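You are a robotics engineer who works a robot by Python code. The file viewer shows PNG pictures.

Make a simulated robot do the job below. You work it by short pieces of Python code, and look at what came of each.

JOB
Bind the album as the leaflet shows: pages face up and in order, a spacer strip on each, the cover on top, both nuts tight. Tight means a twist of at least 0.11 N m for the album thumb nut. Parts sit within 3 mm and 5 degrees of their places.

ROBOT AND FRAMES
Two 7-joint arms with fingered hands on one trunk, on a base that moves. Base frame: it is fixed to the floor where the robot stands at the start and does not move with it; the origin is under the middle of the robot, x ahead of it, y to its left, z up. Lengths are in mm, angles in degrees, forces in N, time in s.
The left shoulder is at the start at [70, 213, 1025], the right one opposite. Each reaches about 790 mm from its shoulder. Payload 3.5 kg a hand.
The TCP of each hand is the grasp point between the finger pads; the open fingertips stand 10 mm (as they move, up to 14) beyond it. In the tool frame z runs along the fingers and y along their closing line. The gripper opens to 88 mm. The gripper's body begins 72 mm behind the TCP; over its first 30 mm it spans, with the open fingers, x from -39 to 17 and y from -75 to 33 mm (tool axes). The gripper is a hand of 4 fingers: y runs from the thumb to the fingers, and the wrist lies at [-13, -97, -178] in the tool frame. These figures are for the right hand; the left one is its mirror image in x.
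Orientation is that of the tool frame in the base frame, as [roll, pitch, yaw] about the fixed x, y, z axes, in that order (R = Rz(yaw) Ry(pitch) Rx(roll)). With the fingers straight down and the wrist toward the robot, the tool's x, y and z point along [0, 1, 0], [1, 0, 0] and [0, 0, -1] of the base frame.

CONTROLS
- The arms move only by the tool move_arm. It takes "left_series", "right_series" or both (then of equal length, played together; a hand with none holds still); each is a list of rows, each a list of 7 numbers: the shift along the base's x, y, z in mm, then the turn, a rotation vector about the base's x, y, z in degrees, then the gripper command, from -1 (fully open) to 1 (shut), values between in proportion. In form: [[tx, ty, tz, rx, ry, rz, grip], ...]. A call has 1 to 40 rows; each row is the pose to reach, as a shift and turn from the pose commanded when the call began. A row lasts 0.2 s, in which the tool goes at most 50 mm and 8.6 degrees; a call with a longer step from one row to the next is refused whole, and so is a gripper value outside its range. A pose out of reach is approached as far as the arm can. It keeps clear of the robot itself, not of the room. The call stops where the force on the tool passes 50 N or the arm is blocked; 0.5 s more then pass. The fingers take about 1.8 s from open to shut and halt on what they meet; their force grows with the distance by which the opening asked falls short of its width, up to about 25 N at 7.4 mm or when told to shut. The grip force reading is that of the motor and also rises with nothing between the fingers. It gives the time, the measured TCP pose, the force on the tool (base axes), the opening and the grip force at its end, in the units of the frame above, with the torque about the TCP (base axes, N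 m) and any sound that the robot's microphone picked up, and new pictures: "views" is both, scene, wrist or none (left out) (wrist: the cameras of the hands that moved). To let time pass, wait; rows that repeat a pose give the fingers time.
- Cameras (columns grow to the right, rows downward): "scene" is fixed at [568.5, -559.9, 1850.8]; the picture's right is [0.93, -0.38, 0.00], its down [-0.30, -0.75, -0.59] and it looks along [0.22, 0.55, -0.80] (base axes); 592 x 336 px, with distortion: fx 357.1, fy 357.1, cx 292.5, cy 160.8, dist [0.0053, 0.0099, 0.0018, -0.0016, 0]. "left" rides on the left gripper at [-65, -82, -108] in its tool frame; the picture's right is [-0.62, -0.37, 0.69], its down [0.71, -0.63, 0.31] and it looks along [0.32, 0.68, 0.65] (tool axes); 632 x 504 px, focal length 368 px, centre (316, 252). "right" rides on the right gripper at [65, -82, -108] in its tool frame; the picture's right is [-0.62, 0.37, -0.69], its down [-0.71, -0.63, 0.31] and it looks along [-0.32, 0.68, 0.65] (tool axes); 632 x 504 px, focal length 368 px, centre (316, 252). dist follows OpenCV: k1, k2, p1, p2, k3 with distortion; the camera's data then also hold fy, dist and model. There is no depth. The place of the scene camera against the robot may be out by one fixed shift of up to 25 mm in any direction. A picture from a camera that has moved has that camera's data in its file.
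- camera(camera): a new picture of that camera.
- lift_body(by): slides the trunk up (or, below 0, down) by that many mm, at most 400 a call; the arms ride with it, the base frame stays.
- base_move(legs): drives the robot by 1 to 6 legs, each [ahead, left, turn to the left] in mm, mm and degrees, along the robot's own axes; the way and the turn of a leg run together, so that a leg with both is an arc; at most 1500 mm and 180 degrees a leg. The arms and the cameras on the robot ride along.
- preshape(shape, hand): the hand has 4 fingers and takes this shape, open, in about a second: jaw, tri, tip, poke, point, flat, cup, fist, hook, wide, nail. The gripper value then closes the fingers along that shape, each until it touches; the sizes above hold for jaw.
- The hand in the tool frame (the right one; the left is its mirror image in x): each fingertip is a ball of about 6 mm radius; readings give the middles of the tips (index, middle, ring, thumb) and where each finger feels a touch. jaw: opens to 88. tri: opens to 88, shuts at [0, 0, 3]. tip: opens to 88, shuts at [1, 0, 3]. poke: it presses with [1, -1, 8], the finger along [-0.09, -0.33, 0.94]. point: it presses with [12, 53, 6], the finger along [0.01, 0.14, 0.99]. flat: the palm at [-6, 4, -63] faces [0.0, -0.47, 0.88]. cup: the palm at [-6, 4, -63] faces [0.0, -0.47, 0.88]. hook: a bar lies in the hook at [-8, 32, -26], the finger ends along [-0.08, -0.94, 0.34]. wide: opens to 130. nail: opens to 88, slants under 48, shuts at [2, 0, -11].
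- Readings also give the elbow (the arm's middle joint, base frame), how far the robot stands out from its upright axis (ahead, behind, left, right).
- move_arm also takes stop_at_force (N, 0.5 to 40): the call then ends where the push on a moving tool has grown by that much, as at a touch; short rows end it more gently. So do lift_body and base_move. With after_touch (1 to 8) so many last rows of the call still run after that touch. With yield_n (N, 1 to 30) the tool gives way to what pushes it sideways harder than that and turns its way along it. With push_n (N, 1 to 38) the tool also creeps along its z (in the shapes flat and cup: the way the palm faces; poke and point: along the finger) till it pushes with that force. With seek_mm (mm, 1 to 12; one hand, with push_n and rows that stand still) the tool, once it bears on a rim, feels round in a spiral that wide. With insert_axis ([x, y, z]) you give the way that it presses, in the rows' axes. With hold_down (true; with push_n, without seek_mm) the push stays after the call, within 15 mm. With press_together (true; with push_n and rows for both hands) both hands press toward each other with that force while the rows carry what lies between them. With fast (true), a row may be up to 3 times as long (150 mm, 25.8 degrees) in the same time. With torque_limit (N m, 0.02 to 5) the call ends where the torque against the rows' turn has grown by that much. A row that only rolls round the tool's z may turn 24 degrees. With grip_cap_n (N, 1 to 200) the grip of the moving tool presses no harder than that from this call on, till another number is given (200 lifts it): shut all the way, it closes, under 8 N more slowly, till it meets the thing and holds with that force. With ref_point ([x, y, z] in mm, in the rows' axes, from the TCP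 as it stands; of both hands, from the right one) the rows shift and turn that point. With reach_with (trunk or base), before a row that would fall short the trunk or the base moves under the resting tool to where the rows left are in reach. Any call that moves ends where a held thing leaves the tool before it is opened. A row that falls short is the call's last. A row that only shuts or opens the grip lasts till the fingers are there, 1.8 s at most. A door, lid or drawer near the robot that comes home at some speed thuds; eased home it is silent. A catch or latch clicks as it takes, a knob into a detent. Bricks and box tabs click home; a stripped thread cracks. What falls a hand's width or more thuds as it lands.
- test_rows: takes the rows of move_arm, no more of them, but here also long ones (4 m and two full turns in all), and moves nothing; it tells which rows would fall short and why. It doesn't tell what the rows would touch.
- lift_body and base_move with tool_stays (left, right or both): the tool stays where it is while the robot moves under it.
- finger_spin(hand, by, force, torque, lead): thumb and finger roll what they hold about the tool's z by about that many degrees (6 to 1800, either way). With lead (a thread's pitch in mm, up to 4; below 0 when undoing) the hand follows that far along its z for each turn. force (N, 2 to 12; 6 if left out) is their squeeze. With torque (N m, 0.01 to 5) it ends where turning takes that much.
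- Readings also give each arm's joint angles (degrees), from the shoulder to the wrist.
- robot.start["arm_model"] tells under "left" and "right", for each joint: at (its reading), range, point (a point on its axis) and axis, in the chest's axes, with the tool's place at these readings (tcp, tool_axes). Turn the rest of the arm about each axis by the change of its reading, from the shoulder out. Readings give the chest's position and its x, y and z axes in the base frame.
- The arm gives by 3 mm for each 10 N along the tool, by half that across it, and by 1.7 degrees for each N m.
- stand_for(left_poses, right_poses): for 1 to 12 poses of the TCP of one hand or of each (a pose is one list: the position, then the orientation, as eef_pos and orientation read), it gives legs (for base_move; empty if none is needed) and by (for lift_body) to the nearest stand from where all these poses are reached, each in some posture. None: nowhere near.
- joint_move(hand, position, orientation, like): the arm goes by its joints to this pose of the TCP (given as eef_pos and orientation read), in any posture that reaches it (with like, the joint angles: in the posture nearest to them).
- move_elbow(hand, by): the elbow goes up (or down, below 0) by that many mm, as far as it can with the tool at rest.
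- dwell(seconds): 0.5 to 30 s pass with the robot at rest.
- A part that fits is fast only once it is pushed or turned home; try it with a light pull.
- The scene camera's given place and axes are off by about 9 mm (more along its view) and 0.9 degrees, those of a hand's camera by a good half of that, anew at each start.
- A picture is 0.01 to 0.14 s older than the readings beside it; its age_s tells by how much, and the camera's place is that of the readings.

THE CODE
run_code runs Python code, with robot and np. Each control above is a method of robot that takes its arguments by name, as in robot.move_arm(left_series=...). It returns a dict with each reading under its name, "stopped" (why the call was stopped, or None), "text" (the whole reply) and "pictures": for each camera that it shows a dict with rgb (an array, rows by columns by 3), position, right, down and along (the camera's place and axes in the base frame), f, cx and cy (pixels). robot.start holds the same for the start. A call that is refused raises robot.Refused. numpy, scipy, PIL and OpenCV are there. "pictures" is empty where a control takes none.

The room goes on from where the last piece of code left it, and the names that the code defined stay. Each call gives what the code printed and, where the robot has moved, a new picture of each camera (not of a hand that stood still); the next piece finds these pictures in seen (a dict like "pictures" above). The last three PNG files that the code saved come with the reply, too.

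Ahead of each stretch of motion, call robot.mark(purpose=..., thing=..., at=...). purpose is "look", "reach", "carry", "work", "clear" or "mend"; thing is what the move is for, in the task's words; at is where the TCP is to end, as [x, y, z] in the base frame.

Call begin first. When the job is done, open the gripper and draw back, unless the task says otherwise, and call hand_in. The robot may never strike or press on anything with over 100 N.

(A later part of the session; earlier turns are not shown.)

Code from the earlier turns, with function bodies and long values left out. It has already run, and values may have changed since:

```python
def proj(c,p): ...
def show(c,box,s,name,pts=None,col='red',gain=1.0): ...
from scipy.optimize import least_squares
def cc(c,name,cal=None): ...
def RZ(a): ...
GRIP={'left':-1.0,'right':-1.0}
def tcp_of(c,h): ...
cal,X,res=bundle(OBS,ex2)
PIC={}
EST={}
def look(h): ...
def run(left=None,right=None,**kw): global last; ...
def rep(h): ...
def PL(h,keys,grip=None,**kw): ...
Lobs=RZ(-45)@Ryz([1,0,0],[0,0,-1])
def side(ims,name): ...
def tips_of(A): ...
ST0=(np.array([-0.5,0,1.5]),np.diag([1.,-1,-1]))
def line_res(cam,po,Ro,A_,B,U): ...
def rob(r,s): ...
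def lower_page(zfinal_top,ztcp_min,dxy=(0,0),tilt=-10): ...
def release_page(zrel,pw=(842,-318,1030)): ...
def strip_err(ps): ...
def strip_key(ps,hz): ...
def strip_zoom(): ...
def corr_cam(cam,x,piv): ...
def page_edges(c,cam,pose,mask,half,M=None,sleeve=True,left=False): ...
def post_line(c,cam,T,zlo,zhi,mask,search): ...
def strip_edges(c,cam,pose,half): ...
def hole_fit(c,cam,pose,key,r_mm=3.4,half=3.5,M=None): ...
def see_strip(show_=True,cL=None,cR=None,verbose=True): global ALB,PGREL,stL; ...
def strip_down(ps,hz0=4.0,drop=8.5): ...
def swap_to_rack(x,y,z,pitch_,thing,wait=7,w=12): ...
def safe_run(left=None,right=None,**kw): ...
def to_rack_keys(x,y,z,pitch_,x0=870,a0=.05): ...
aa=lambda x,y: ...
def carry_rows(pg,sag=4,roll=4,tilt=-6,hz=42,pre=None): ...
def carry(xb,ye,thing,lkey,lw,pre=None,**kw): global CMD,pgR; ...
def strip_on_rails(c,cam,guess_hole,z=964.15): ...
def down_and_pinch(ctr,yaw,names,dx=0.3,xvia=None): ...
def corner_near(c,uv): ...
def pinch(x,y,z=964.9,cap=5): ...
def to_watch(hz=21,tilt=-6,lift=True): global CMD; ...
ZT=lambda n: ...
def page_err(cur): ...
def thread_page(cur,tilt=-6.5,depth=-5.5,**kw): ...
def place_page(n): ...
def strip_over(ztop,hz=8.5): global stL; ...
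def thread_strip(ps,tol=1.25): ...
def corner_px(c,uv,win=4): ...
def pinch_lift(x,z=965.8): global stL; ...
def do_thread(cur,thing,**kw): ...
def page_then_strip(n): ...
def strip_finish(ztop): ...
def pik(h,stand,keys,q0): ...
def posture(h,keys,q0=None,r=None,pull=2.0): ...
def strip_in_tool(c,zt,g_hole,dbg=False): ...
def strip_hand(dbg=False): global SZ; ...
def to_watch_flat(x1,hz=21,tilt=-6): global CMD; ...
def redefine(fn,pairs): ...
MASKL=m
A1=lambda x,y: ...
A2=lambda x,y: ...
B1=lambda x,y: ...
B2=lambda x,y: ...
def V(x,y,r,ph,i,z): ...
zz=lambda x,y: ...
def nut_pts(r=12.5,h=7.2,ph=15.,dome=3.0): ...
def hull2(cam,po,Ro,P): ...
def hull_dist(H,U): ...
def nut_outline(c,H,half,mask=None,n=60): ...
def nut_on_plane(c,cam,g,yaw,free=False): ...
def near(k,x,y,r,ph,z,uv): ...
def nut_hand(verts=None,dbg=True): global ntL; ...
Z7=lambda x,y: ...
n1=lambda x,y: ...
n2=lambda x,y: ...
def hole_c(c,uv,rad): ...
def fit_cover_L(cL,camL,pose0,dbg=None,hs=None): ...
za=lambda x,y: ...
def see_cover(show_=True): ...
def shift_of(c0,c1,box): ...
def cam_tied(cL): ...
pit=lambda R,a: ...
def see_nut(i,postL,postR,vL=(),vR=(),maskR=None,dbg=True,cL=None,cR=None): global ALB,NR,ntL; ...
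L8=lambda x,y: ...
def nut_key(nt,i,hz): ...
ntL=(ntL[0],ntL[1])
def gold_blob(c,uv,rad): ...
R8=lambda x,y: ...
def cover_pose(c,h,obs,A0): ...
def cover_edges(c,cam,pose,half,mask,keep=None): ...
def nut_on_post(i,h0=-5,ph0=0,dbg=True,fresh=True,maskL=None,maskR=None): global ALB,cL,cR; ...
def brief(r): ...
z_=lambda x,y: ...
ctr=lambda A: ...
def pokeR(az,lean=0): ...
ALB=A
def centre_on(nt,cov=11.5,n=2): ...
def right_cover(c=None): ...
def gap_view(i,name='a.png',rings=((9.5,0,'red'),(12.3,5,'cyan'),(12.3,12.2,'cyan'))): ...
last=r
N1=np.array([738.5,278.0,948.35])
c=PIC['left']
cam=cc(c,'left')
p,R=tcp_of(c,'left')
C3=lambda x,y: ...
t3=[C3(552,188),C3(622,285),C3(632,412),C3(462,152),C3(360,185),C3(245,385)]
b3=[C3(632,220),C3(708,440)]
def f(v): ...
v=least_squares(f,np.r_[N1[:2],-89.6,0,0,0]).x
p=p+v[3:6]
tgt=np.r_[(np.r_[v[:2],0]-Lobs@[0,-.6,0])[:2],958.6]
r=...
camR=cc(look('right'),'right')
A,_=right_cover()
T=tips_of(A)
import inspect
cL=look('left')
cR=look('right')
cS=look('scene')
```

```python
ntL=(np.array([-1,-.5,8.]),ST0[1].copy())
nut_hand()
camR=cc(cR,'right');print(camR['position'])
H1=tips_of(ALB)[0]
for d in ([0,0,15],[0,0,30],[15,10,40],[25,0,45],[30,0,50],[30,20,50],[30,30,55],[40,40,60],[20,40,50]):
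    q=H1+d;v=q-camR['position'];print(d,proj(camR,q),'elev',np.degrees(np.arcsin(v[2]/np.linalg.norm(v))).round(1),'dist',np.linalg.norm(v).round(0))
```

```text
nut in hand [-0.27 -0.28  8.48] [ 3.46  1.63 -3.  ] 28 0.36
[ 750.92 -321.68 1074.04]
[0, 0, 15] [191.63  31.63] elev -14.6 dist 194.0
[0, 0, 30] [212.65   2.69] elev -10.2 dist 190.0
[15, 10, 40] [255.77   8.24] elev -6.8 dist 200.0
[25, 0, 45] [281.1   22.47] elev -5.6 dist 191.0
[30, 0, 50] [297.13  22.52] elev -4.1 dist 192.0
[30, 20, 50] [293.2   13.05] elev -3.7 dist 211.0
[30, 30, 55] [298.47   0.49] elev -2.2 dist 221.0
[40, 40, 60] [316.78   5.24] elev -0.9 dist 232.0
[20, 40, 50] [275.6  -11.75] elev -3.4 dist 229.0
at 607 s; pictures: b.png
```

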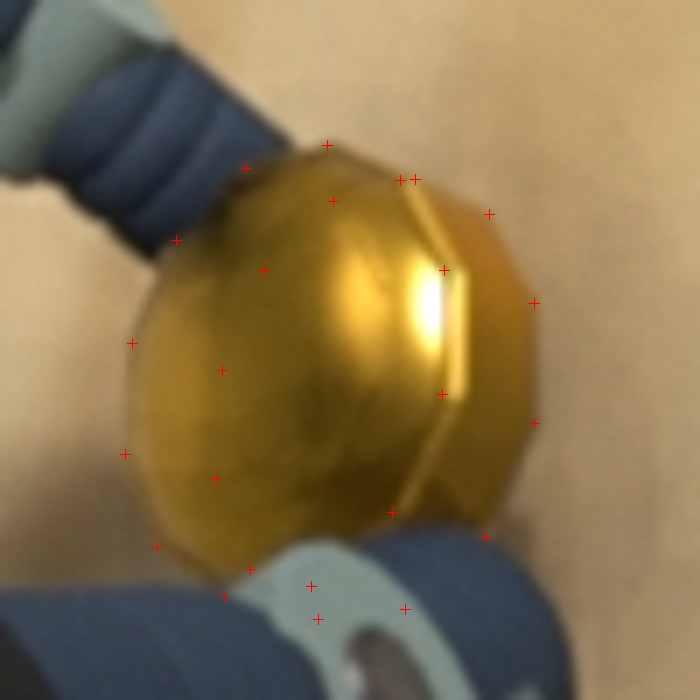

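```python
p,R=EST['left'];H1=tips_of(ALB)[0]
tgt=H1+[26,6,42+8.5]
rows=PL('left',[(p+[3,-25,38],Lobs),(np.r_[tgt[0]-8,tgt[1]+110,tgt[2]+4],Lobs),(tgt,Lobs)])
t=robot.test_rows(left_series=rows);print(len(rows),t['text'][:400])
print([k for k in last if 'tip' in k], last.get('left_fingertips'))
```

```text
12 every row is in reach
left fingertips at the last pose, as now bent (base frame): [[795.0, -141.0, 1058.0], [786.0, -122.0, 1107.0], [795.0, -112.0, 1113.0], [771.0, -117.0, 1058.0]]
['left_fingertips', 'right_fingertips'] [[0.2, 16.1, 2.7], [7.4, -2.6, -44.9], [20.6, -5.3, -52.6], [0.2, -18.6, 2.7]]
at 607 s; pictures: scene
```

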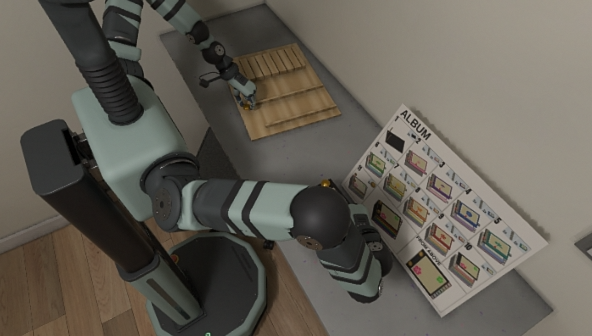

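```python
robot.mark(purpose='carry',thing='second thumb nut to the near post',at=[float(x) for x in H1+[0,0,8]])
r=safe_run(left=rows);rep('left');print(r['right_wrist_force'])
acc=np.mean([look('right')['rgb'].astype(float) for _ in range(5)],0);c=dict(PIC['right']);c['rgb']=255*(acc/255)**.6
cL=look('left');p,R=tcp_of(cL,'left');q=p+R@ntL[0];u=proj(cc(c,'right'),q).astype(int);print(u)
show(c,(u[0]-55,0,u[0]+55,max(u[1]+50,80)),9,'a.png')
side([show(cL,(0,0,632,504),1.2,None),show(PIC['right'],(0,0,632,504),1.2,None)],'b.png')
```

```text
left t=612.1 est [ 783.91 -128.86 1061.1 ] innov [-2.89 -0.92  0.45] stopped=None F[0.7, 0.1, -0.7] T[0.0, 0.0, 0.01] w=21.5 f=3.3
   touch [[-1.4, 12.0, 2.6], None, None, [-2.6, -12.4, 2.1]]
   q [122.4, -13.8, 75.4, 98.1, 44.5, 4.8, -27.2]
left t=612.1 est [ 783.91 -128.86 1061.1 ] innov [-2.89 -0.92  0.45] stopped=None F[0.7, 0.1, -0.7] T[0.0, 0.0, 0.01] w=21.5 f=3.3
   touch [[-1.4, 12.0, 2.6], None, None, [-2.6, -12.4, 2.1]]
[1.1, -0.1, 15.8]
[268  25]
at 612 s; pictures: scene, left, a.png, b.png
```

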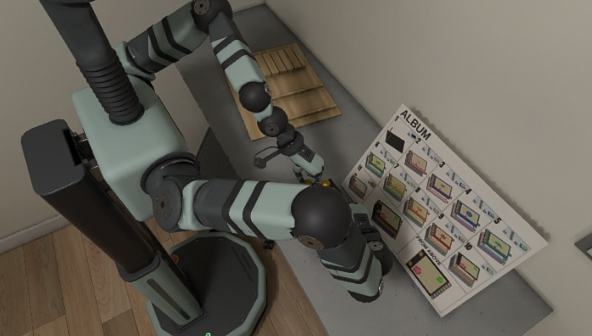

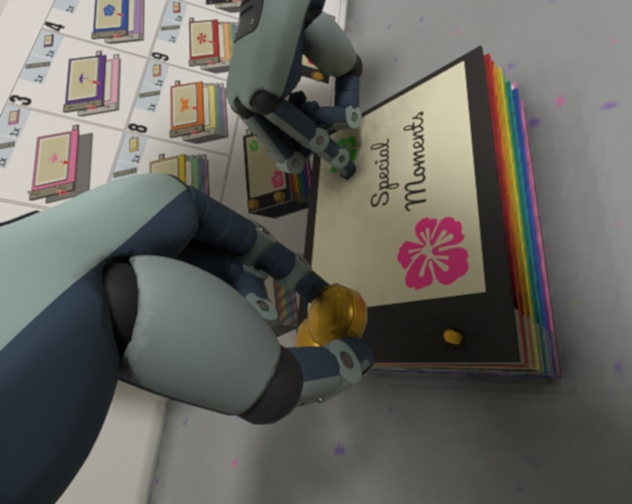

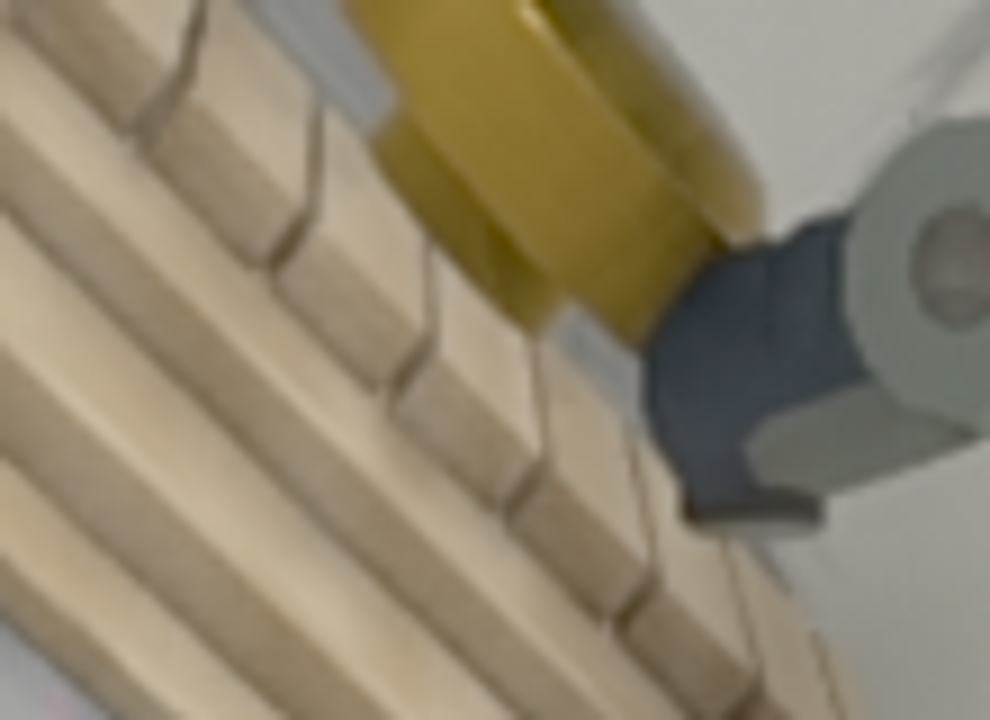

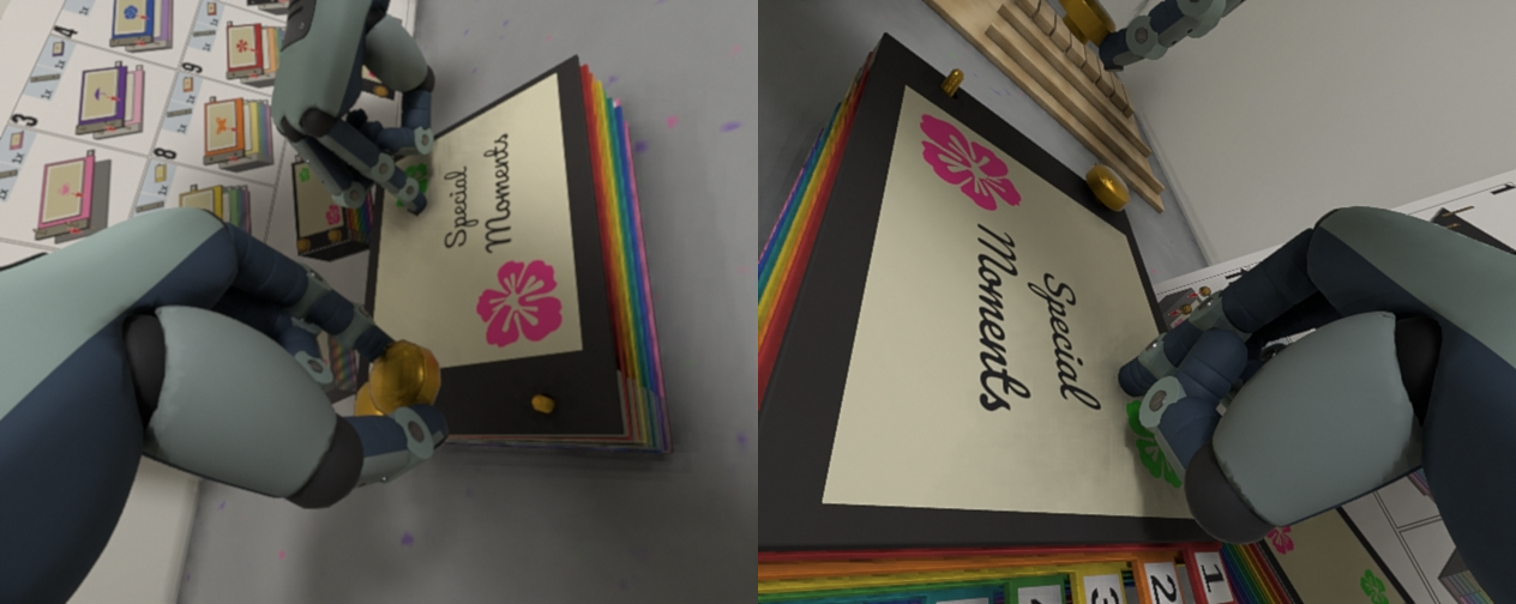

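```python
cam=cc(c,'right');b0=np.array([u[0]-55,0])
def unp(cam,uv,q):
    # intersect the ray with the vertical plane through q facing the camera
    d=cam['along']+cam['right']*(uv[0]-cam['cx'])/cam['f']+cam['down']*(uv[1]-cam['cy'])/cam['f']
    n=(q-cam['position'])*[1,1,0];n/=np.linalg.norm(n);t=((q-cam['position'])@n)/(d@n);X=cam['position']+t*d-q
    return np.array([X@np.cross(n,[0,0,1]),X[2]])
for nm,pt in (('collar bottom L',(372,148)),('collar top L',(398,103)),('collar bottom R',(535,340)),('collar top R',(565,298)),('rim bottom',(470,195)),('rim top',(600,110)),('dome',(690,75))):
    print(nm,unp(cam,b0+np.array(pt)/9,q))
A=gap_view(1,'a.png',rings=((6,0,'red'),(6,2.3,'lime'),(12.3,5.3,'cyan')));print(A)
```

```text
collar bottom L [-6.5  -2.08]
collar top L [-6.84  0.22]
collar bottom R [ 4.46 -2.39]
collar top R [4.27 0.04]
rim bottom [-1.91 -0.11]
rim top [0.1  7.06]
dome [ 2.13 11.23]
[ 799.79 -125.91 1011.23    9.15]
at 612 s; pictures: a.png
```

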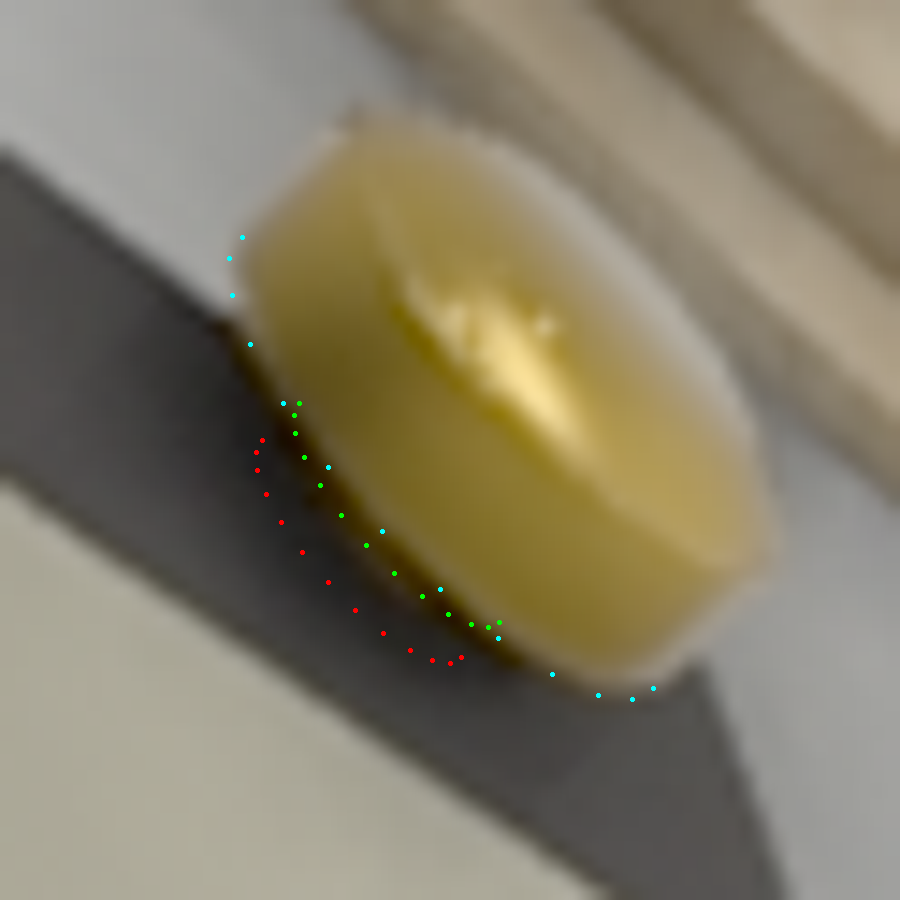

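```python
H1=tips_of(ALB)[0]
tgt=H1+[0,0,13]-Lobs@ntL[0]
r=safe_run(left=PL('left',[(tgt,Lobs)]))
cL=look('left');cR=look('right')
ims=[]
for cx,h in ((cL,'left'),(cR,'right')):
    u=proj(cc(cx,h),H1+[0,0,5]).astype(int);print(h,u,(u[0]-50,u[1]-50))
    ims.append(show(cx,(u[0]-50,u[1]-50,u[0]+50,u[1]+50),8,None,proj(cc(cx,h),np.array([H1,H1-[0,0,9.2]])),gain=1.7))
side(ims,'a.png')
```

```text
left t=612.8 est [ 759.19 -134.95 1031.34] innov [-2.21 -2.17 -2.06] stopped=None F[-0.3, -0.6, 0.1] T[0.01, 0.0, 0.03] w=21.5 f=3.2
   touch [[-1.2, 12.2, 2.7], None, None, [-2.7, -12.3, 1.8]]
   q [120.4, -16.9, 73.9, 101.7, 44.3, 10.6, -23.1]
left [347 330] (np.int64(297), np.int64(280))
right [173  55] (np.int64(123), np.int64(5))
at 613 s; pictures: scene, left, a.png
```

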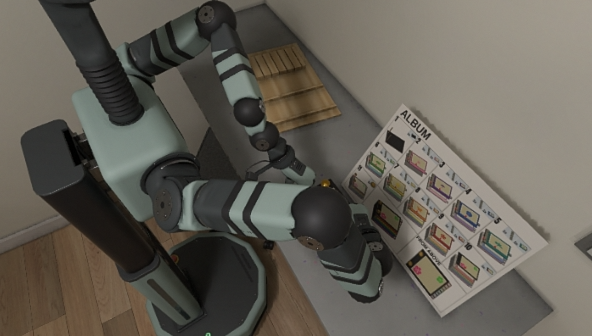

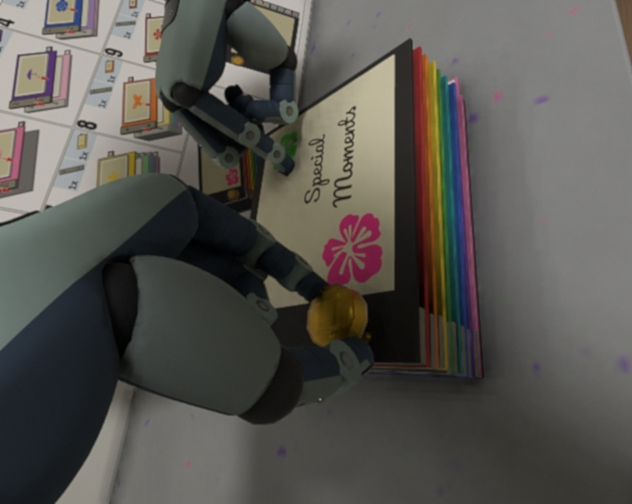

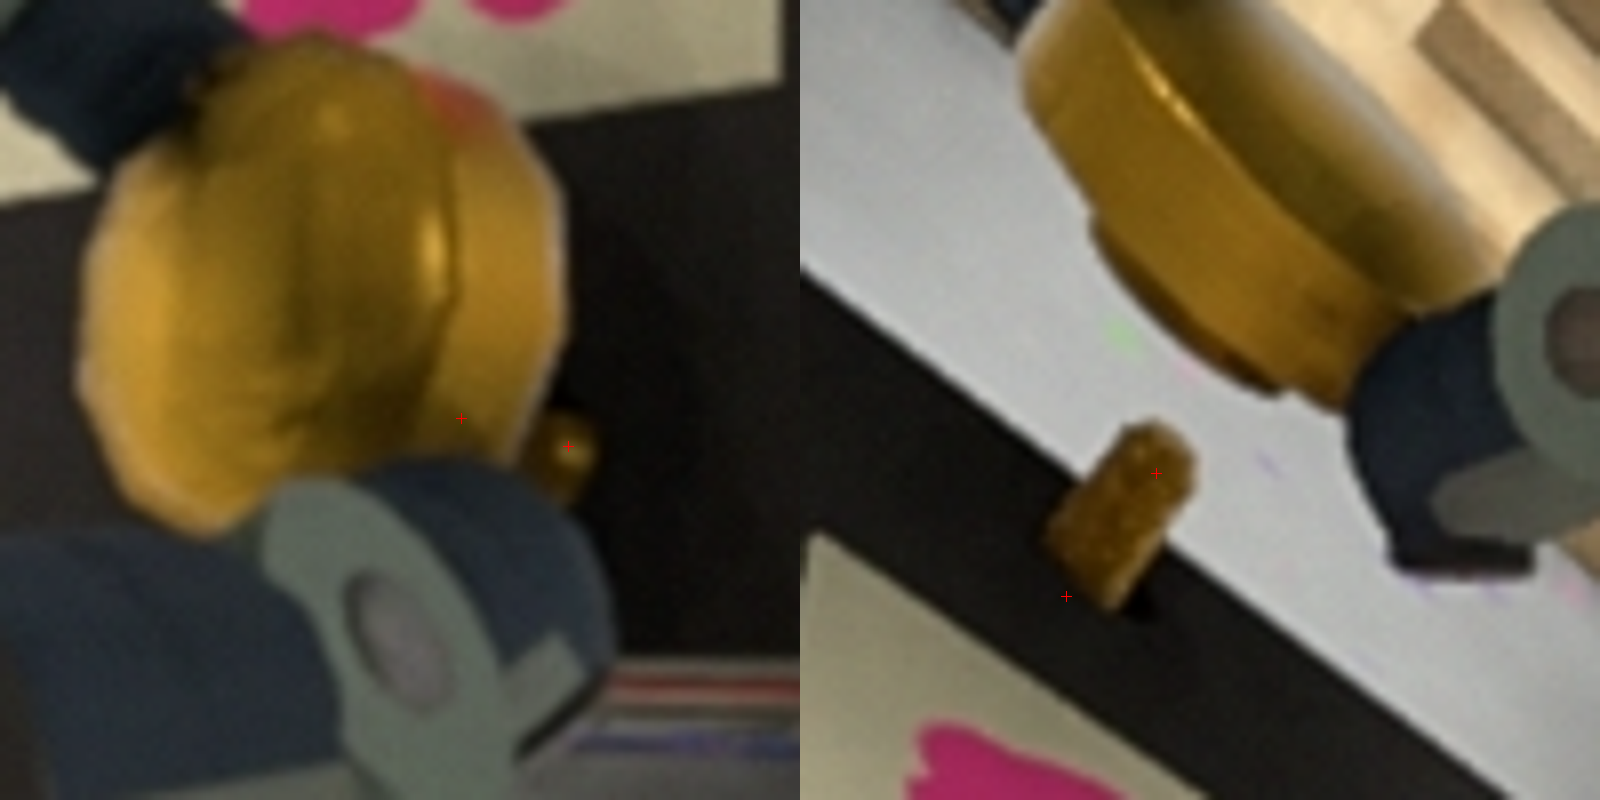

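```python
bR=np.array([123,5]);bL=np.array([297,280])
nt=see_nut(0,[(0,9.2,bL+np.array([562,458])/8)],[(0,0,bR+np.array([375,432])/8),(0,9.2,bR+np.array([288,566])/8)],
  vL=[(bL+np.array([565,195])/8,0),(bL+np.array([567,322])/8,0),(bL+np.array([458,295])/8,1),(bL+np.array([452,165])/8,1)],
  maskR=lambda u:(u[0]>188 and u[1]>38) or u[1]<8 or (156<u[0]<186 and u[1]>30+0*u[0] and u[1]>0.9*(u[0]-158)+28),cL=cL,cR=cR)
print(ALB)
```

```text
camR shift [ 0.38 -4.01 -0.01] album [ 799.14 -127.31 1011.19    9.25] r 12.49 | nut in hand [-1.13  0.04  7.62] [-0.39  2.33  0.84]
   res {'pL': (2, 0.63), 'pR': (4, 1.17), 'vL': (8, 1.73), 'oL': (29, 0.96), 'oR': (25, 0.53)}
   nut - tip [-2.8  -4.2  11.03] axis [0.02 0.03 1.  ]
[ 799.14 -127.31 1011.19    9.25]
at 613 s; pictures: a.png
```

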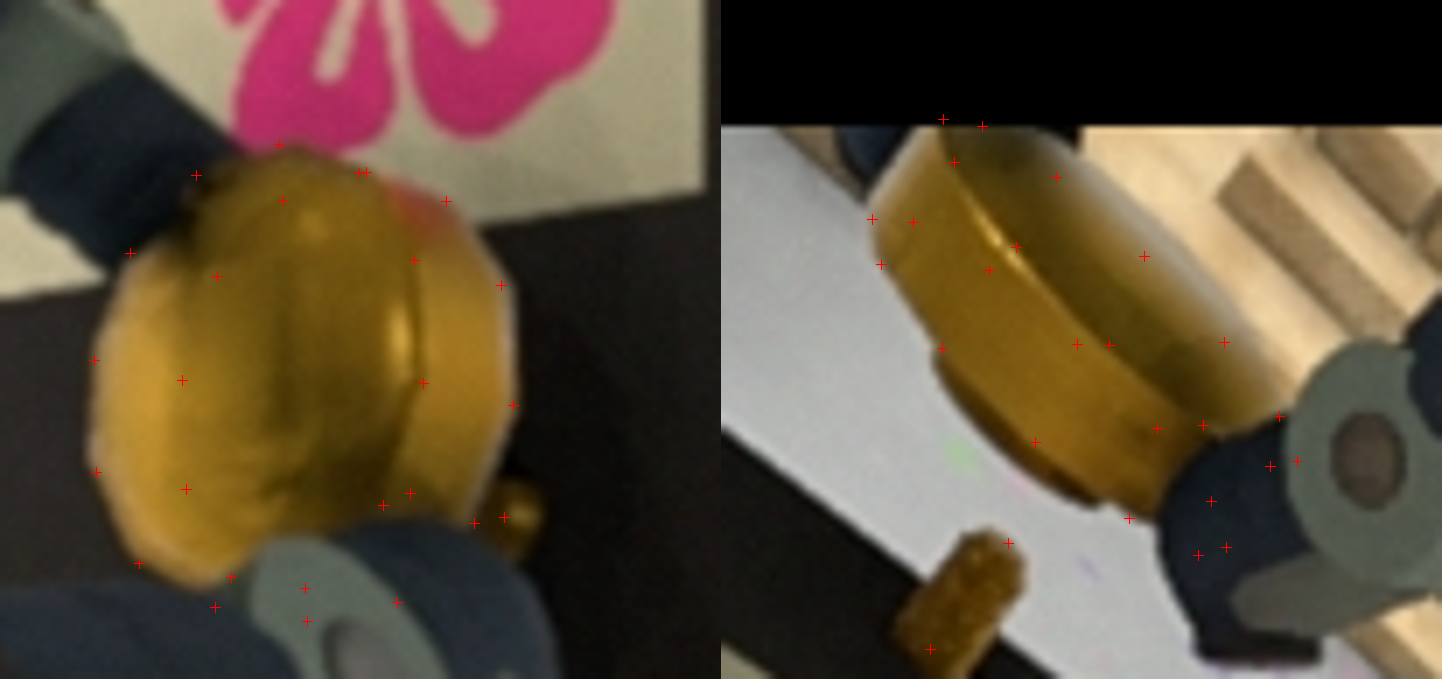

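```python
p,R=EST['left'];H1=tips_of(ALB)[0]
tgt=p+(H1+[0,0,5]-nt[0])
# remember the cover's label in the left camera against the post, for the next check
def left_cover(c):
    cam=cc(c,'left');A=ALB.copy()
    for half in (8,4,2):
        e=cover_edges(c,cam,(A[:3]-[0,0,9.2],RZ(A[3])),half,MASKL)
        A=least_squares(lambda x:np.r_[rob(line_res(cam,x[:3]-[0,0,9.2],RZ(x[3]),*e),1)/.5,(x[2]-ALB[2])/1.],A).x
    return A
A_l0=left_cover(cL);print('label fit',A_l0,tips_of(A_l0)[0]-H1)
r=safe_run(left=PL('left',[(tgt,R)],n=2,ease=False))
cL=look('left');cR=look('right');A_l1=left_cover(cL);p1,R1=tcp_of(cL,'left')
print('nut - tip (left, by label)',p1+R1@ntL[0]-tips_of(A_l1)[0], 'relative',p1+R1@ntL[0]-(tips_of(A_l1)[0]-(tips_of(A_l0)[0]-H1)))
u=np.array([173,55]);show(cR,(u[0]-50,u[1]-50,u[0]+50,u[1]+50),8,'a.png',gain=1.7)
```

```text
label fit [ 800.27 -127.6  1009.68    8.71] [ 1.07  0.08 -1.51]
left t=613.7 est [ 760.65 -132.86 1023.89] innov [2.13 0.68 0.81] stopped=None F[0.9, 0.1, -0.8] T[0.02, 0.01, 0.0] w=19.9 f=3.2
   touch [[-1.8, 12.1, 2.9], None, None, [-1.0, -12.7, 3.0]]
   q [119.6, -16.4, 72.6, 101.5, 43.2, 11.1, -24.2]
nut - tip (left, by label) [1.31 0.05 6.61] relative [2.37 0.13 5.1 ]
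at 614 s; pictures: scene, left, a.png
```

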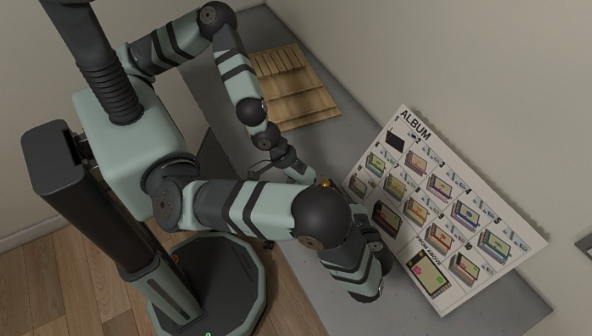

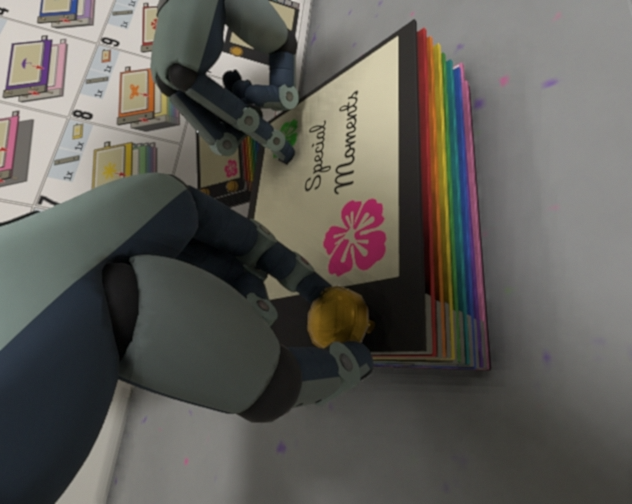

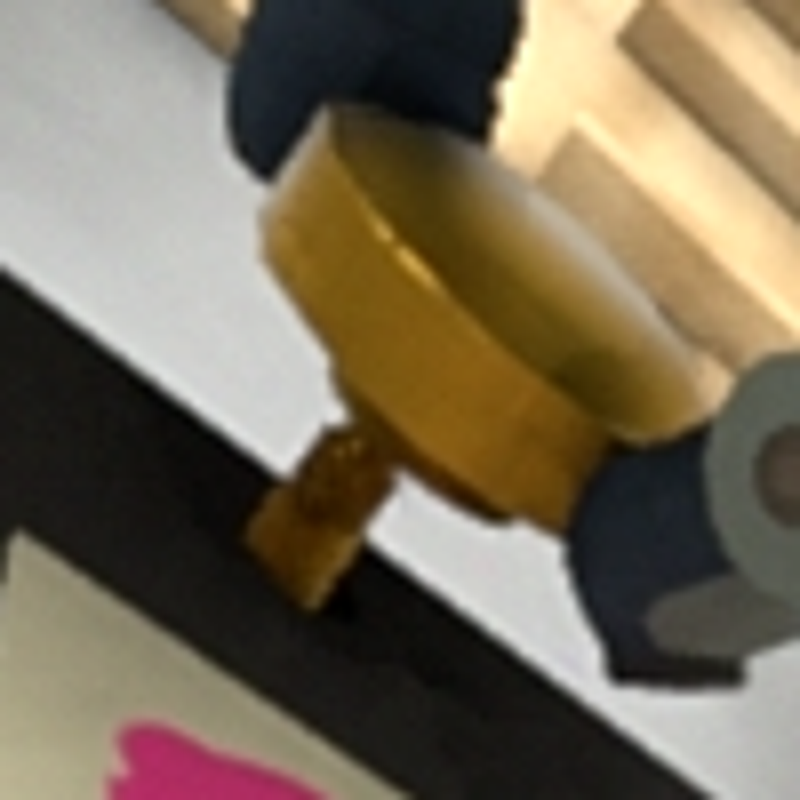

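```python
r=safe_run(left=[[-2.1,0,-1.0,0,0,0,1]])
def chk():
    global cL,cR
    cL=look('left');cR=look('right');A_l1=left_cover(cL);p1,R1=tcp_of(cL,'left')
    print('nut - tip (left, by label)',p1+R1@ntL[0]-tips_of(A_l1)[0], 'relative',p1+R1@ntL[0]-(tips_of(A_l1)[0]-np.array([1.07,.08,-1.51])))
    side([show(cL,(297,270,397,370),8,None,gain=1.7),show(cR,(123,5,223,105),8,None,gain=1.7)],'a.png')
chk()
```

```text
left t=614.4 est [ 758.89 -132.68 1023.  ] innov [3.4  1.79 1.12] stopped=None F[0.0, 0.8, 0.2] T[-0.01, -0.03, 0.03] w=19.9 f=3.0
   touch [[-2.2, 11.5, 3.7], None, None, [-0.5, -12.8, 2.6]]
   q [119.6, -16.1, 72.6, 102.2, 43.3, 11.5, -23.9]
nut - tip (left, by label) [-0.51  1.7   5.72] relative [0.56 1.78 4.21]
at 614 s; pictures: scene, a.png
```

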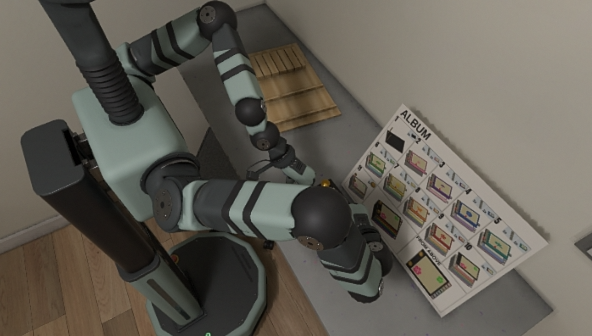

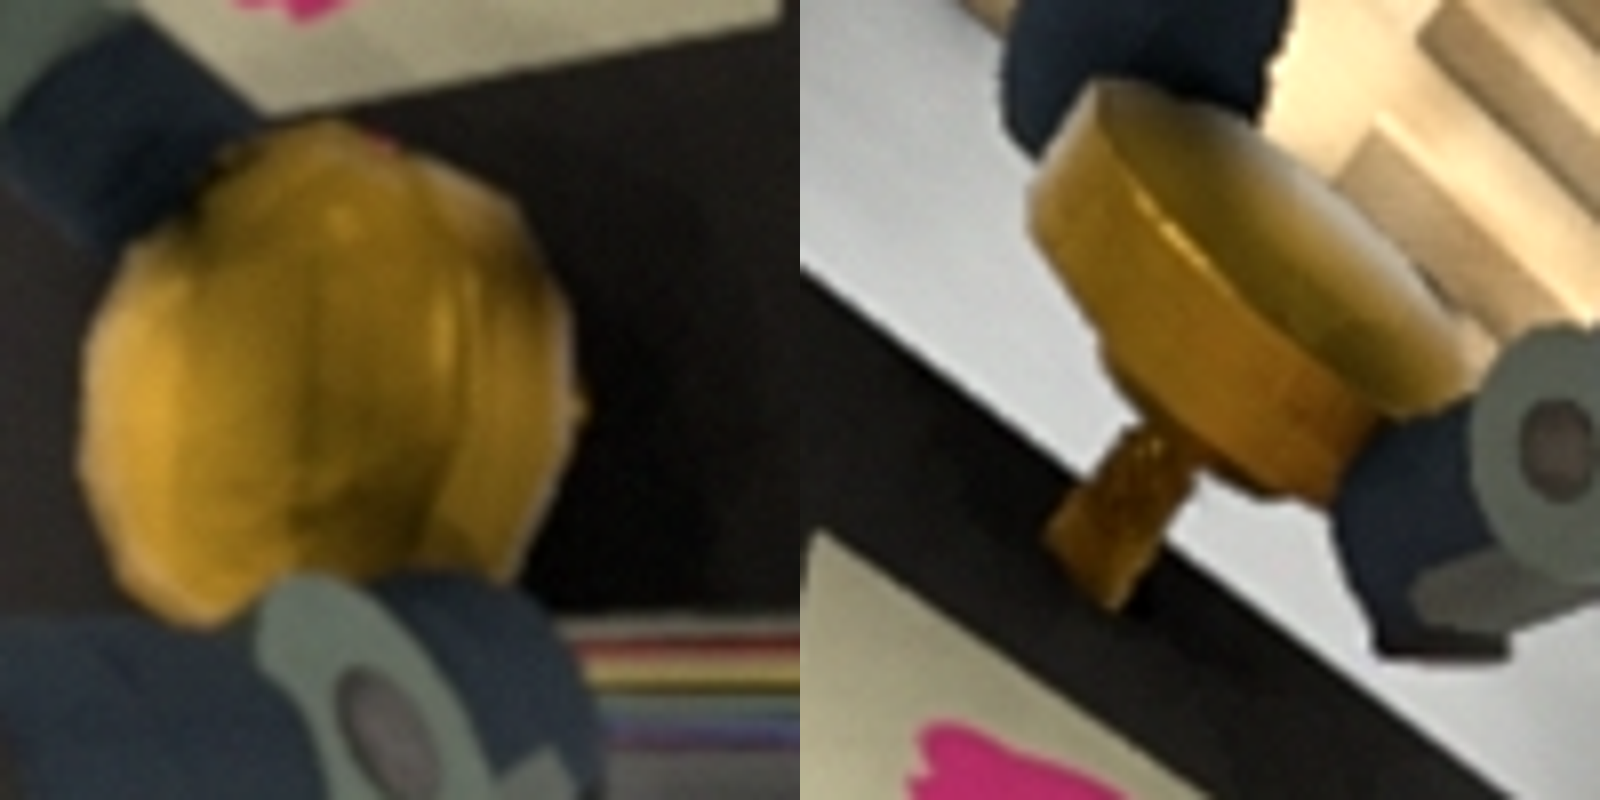

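```python
r=run(left=[[-.4,-1.4,0,0,0,0,1]]*6,push_n=3);rep('left');print(r['text'][:600])
chk()
```

```text
left t=615.9 est [ 760.67 -133.01 1016.15] innov [ 2.18  1.07 -6.85] stopped=None F[0.9, 0.9, 1.3] T[0.04, -0.06, 0.02] w=19.9 f=3.3
   touch [[-2.0, 11.9, 3.5], None, None, [-0.5, -13.9, 3.1]]
time: 615.9
left_eef_pos: [760.9, -132.2, 1016.6]
left_orientation: [-179.9, 0.0, 45.4]
left_wrist_force: [0.9, 0.9, 1.3]
left_mean force: [0.24, 0.42, 0.24]
left_ft_torque: [0.04, -0.06, 0.02]
left_gripper_width: 19.9
left_finger_force: 3.3
left_shape: tip
left_fingertips: [[0.1, 15.0, 2.9], [7.4, -2.7, -44.5], [20.6, -5.3, -52.6], [-0.3, -17.6, 2.4]]
left_touch: [[-2.0, 11.9, 3.5], -, -, [-0.5, -13.9, 3.1]]
left_joint angles: [118.9, -16.9, 71.9, 101.7, 42.8, 12.3, -23.9]
left_elbow: [677.9, 172.4, 1359.2]
right_eef_pos: [841.3, -238.5, 1007.4]
right_orientation: [159.2, -4.4, 160.6]
right_w
nut - tip (left, by label) [-1.12 -0.43 -1.04] relative [-0.05 -0.35 -2.55]
at 616 s; pictures: scene, left, a.png
```

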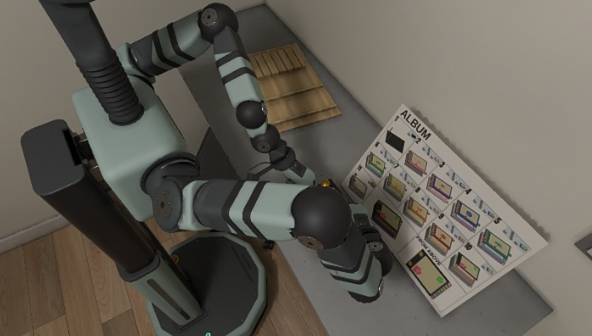

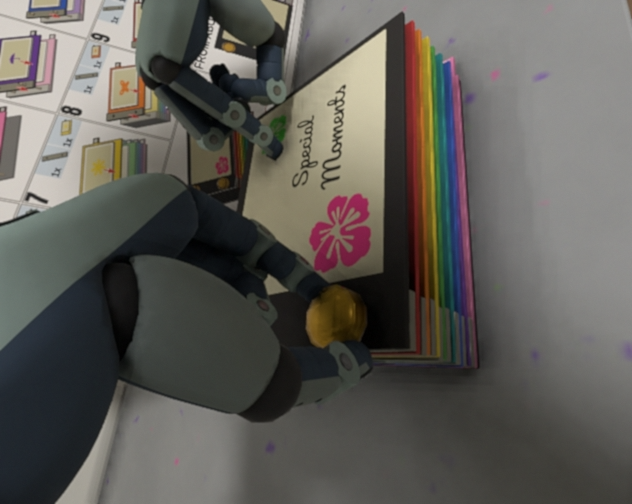

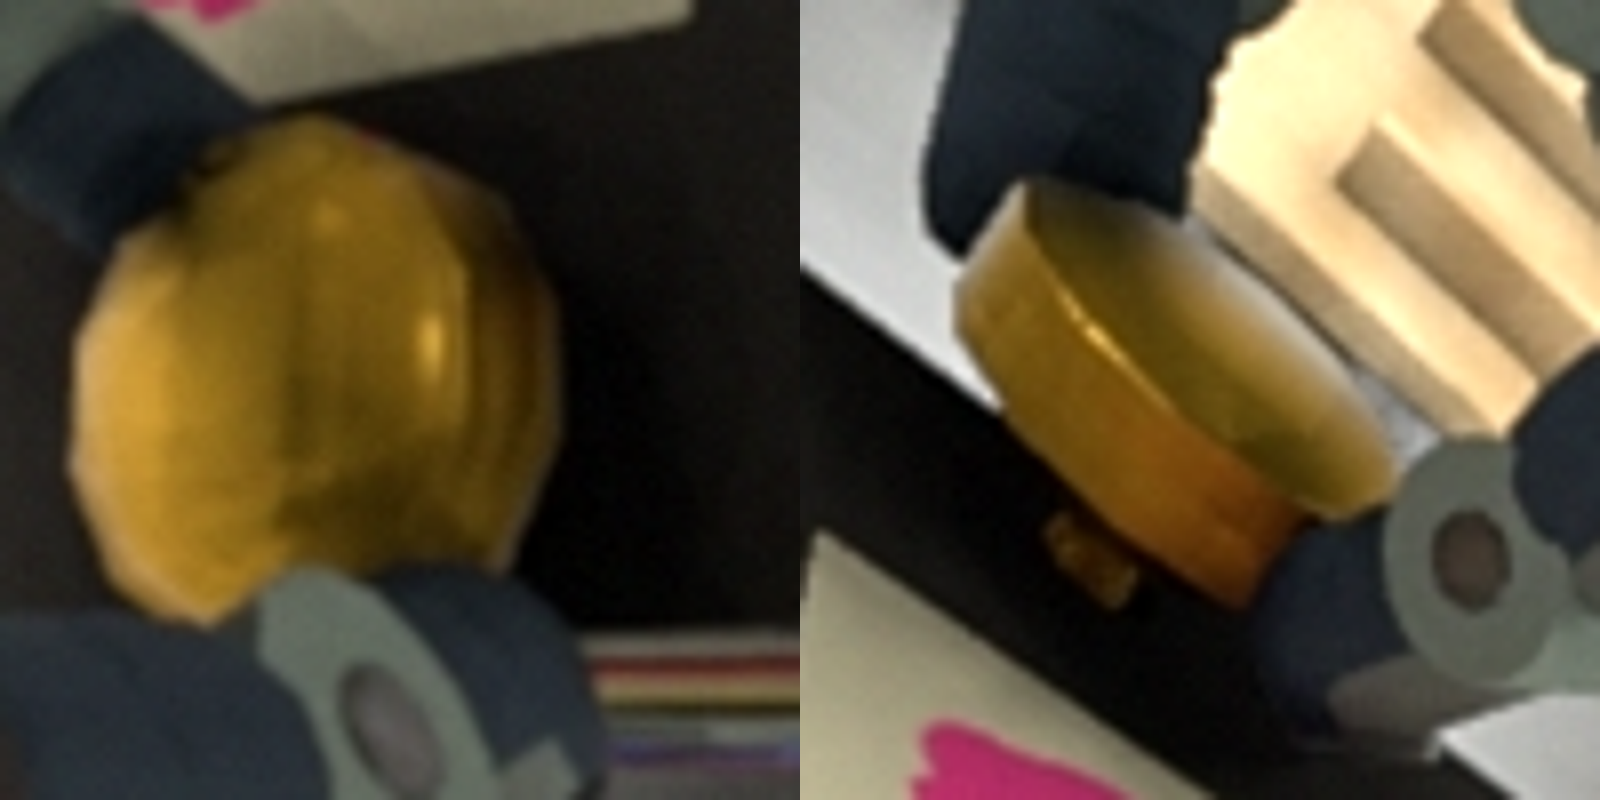

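```python
nt=nut_on_post(0,-1,0)
```

```text
album [ 799.33 -126.63 1010.06    9.1 ] camR [-0.24  0.74 -1.56] {'eL': (46, 0.26), 'eR': (77, 0.07), 'nL': (38, 0.87), 'nR': (47, 0.57)}
nut: off axis [-0.26 -0.62] rim over cover 8.1 phase 12 | in left tool [-0.86 -0.53  6.98] cover at tool z 15.1
at 616 s; pictures: a.png
```

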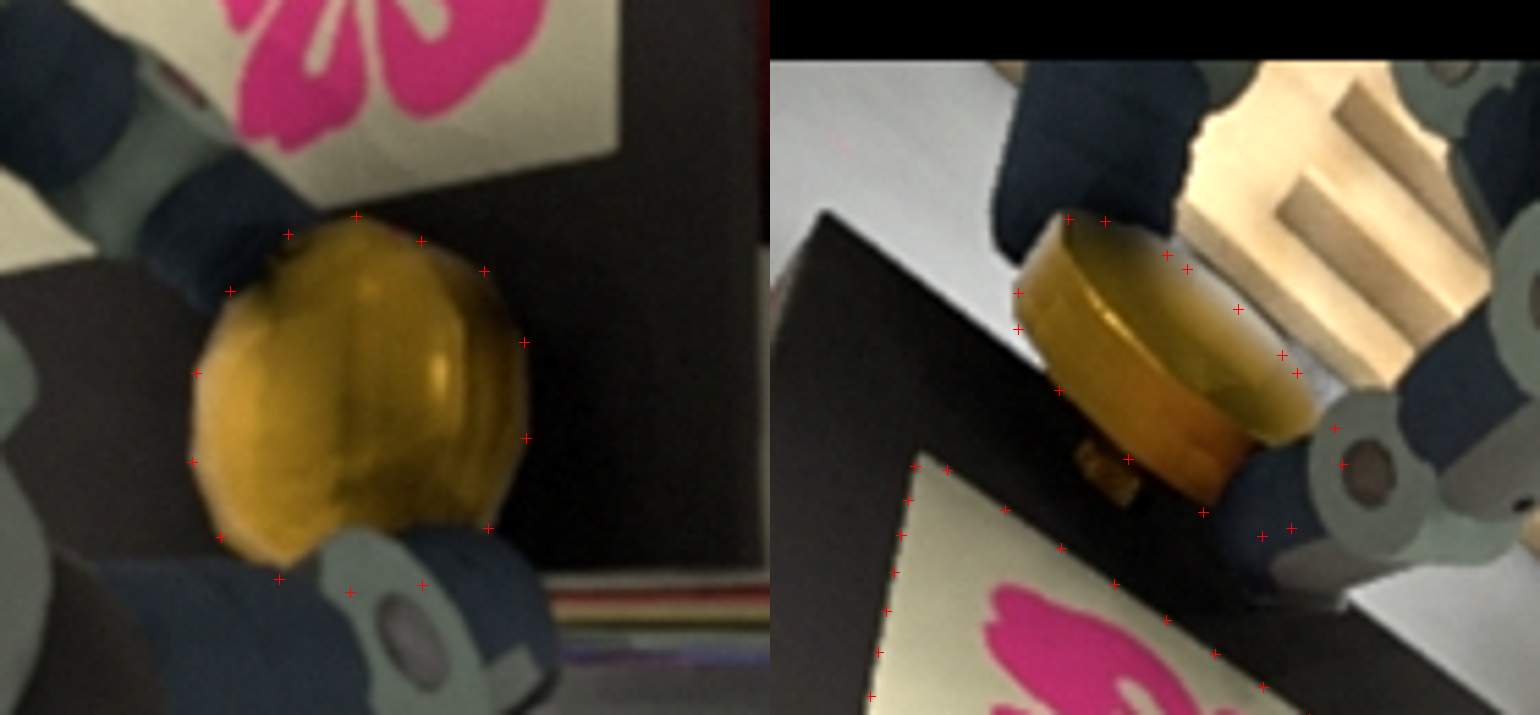

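```python
robot.mark(purpose='work',thing='screw the second thumb nut down',at=[float(x) for x in EST['left'][0]-[0,0,2]])
r=robot.finger_spin(hand='left',by=360,force=6,torque=0.14,lead=0.8);last=r
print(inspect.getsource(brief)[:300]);brief(r)
nt=nut_on_post(0,-2,0)
```

```text
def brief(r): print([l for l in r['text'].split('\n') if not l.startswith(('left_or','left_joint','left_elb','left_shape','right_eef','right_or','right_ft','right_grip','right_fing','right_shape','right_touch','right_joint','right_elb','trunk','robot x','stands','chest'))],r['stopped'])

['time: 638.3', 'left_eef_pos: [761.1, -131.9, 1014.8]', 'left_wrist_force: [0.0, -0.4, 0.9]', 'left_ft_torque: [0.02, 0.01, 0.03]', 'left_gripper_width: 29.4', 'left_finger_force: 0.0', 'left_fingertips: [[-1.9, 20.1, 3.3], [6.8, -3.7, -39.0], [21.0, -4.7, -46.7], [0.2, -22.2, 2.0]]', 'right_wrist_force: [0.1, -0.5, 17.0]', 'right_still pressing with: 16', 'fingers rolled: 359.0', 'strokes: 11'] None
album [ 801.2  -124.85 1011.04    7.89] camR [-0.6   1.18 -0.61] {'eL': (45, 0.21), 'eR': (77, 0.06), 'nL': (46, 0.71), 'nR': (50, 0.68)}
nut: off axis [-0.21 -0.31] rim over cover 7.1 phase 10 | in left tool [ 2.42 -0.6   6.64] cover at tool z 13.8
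at 638 s; pictures: scene, left, a.png
```

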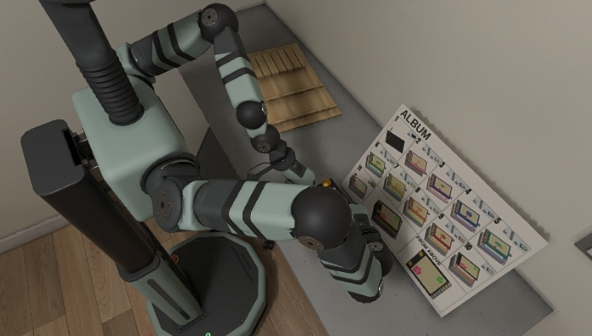

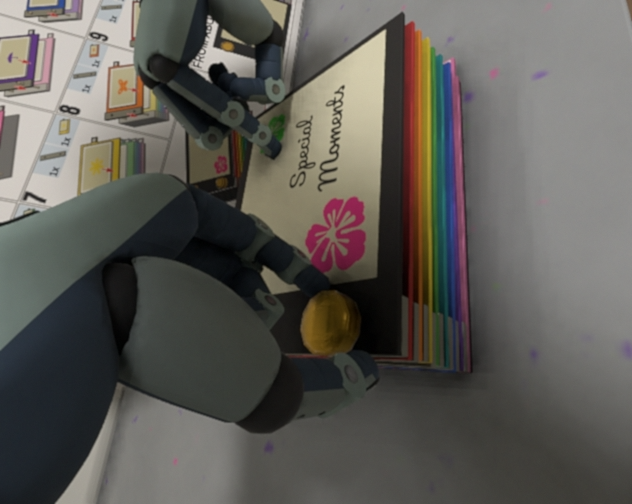

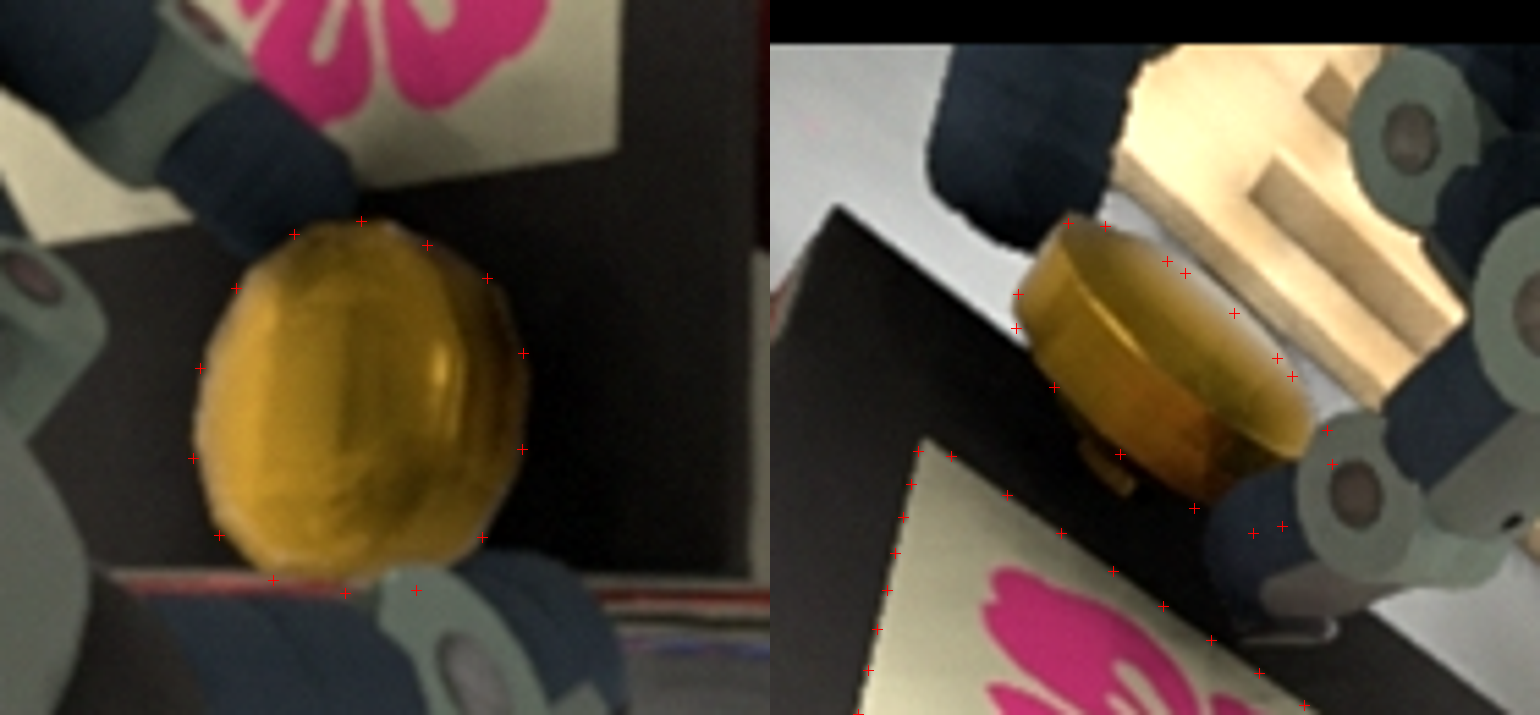

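```python
p,R=EST['left'];d=np.r_[(nt[0]-R@[-.6,-.4,0]-p)[:2],-0.3];print(d)
r=safe_run(left=[[float(d[0]),float(d[1]),float(d[2]),0,0,0,GRIP['left'] if False else float(np.clip(1-2*r['left_gripper_width']/88,-1,1))]])
nt=nut_on_post(0,-2,10,dbg=False)
```

```text
[ 1.97  2.29 -0.3 ]
left t=639.1 est [ 762.09 -130.57 1015.24] innov [ 0.15 -0.7  -0.51] stopped=None F[-0.1, 0.8, 0.1] T[0.01, 0.0, 0.04] w=28.9 f=0.0
   q [118.5, -16.6, 71.3, 101.6, 42.3, 12.4, -24.5]
album [ 801.41 -126.28 1011.18    7.87] camR [-0.37 -0.19 -0.45] {'eL': (49, 0.27), 'eR': (77, 0.09), 'nL': (51, 0.78), 'nR': (57, 0.91)}
nut: off axis [-0.23 -0.27] rim over cover 7.1 phase 4 | in left tool [-1.15 -0.41  5.88] cover at tool z 13.0
at 639 s; pictures: scene
```

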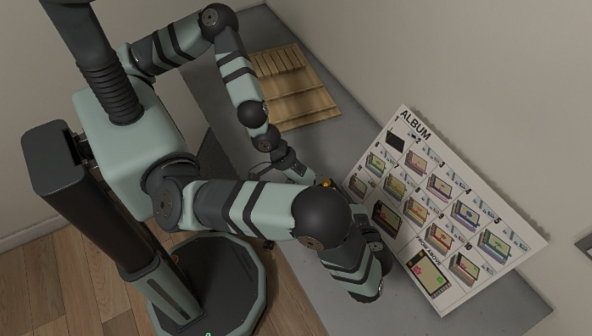

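```python
r=robot.finger_spin(hand='left',by=360,force=6,torque=0.14,lead=0.8);last=r
brief(r)
nt=nut_on_post(0,-3,0)
```

```text
['time: 667.8', 'left_eef_pos: [761.0, -130.3, 1013.9]', 'left_wrist_force: [0.8, -0.6, 0.5]', 'left_mean force: [0.38, -0.6, 0.0]', 'left_ft_torque: [-0.01, -0.04, 0.0]', 'left_gripper_width: 28.1', 'left_finger_force: 0.0', 'left_fingertips: [[0.5, 19.4, 4.4], [7.7, -2.2, -43.9], [20.8, -5.0, -49.0], [0.2, -21.1, 1.9]]', 'right_wrist_force: [-0.5, 0.2, 17.3]', 'right_mean force: [-0.02, 0.36, 15.93]', 'right_still pressing with: 16', 'fingers rolled: 359.0', 'strokes: 13'] None
album [ 803.45 -124.51 1011.59    6.55] camR [-0.75  0.53 -0.09] {'eL': (50, 0.26), 'eR': (76, 0.08), 'nL': (43, 0.85), 'nR': (47, 0.65)}
nut: off axis [-0.2  -0.32] rim over cover 6.2 phase 11 | in left tool [ 2.07 -0.6   6.  ] cover at tool z 12.2
at 668 s; pictures: scene, a.png
```

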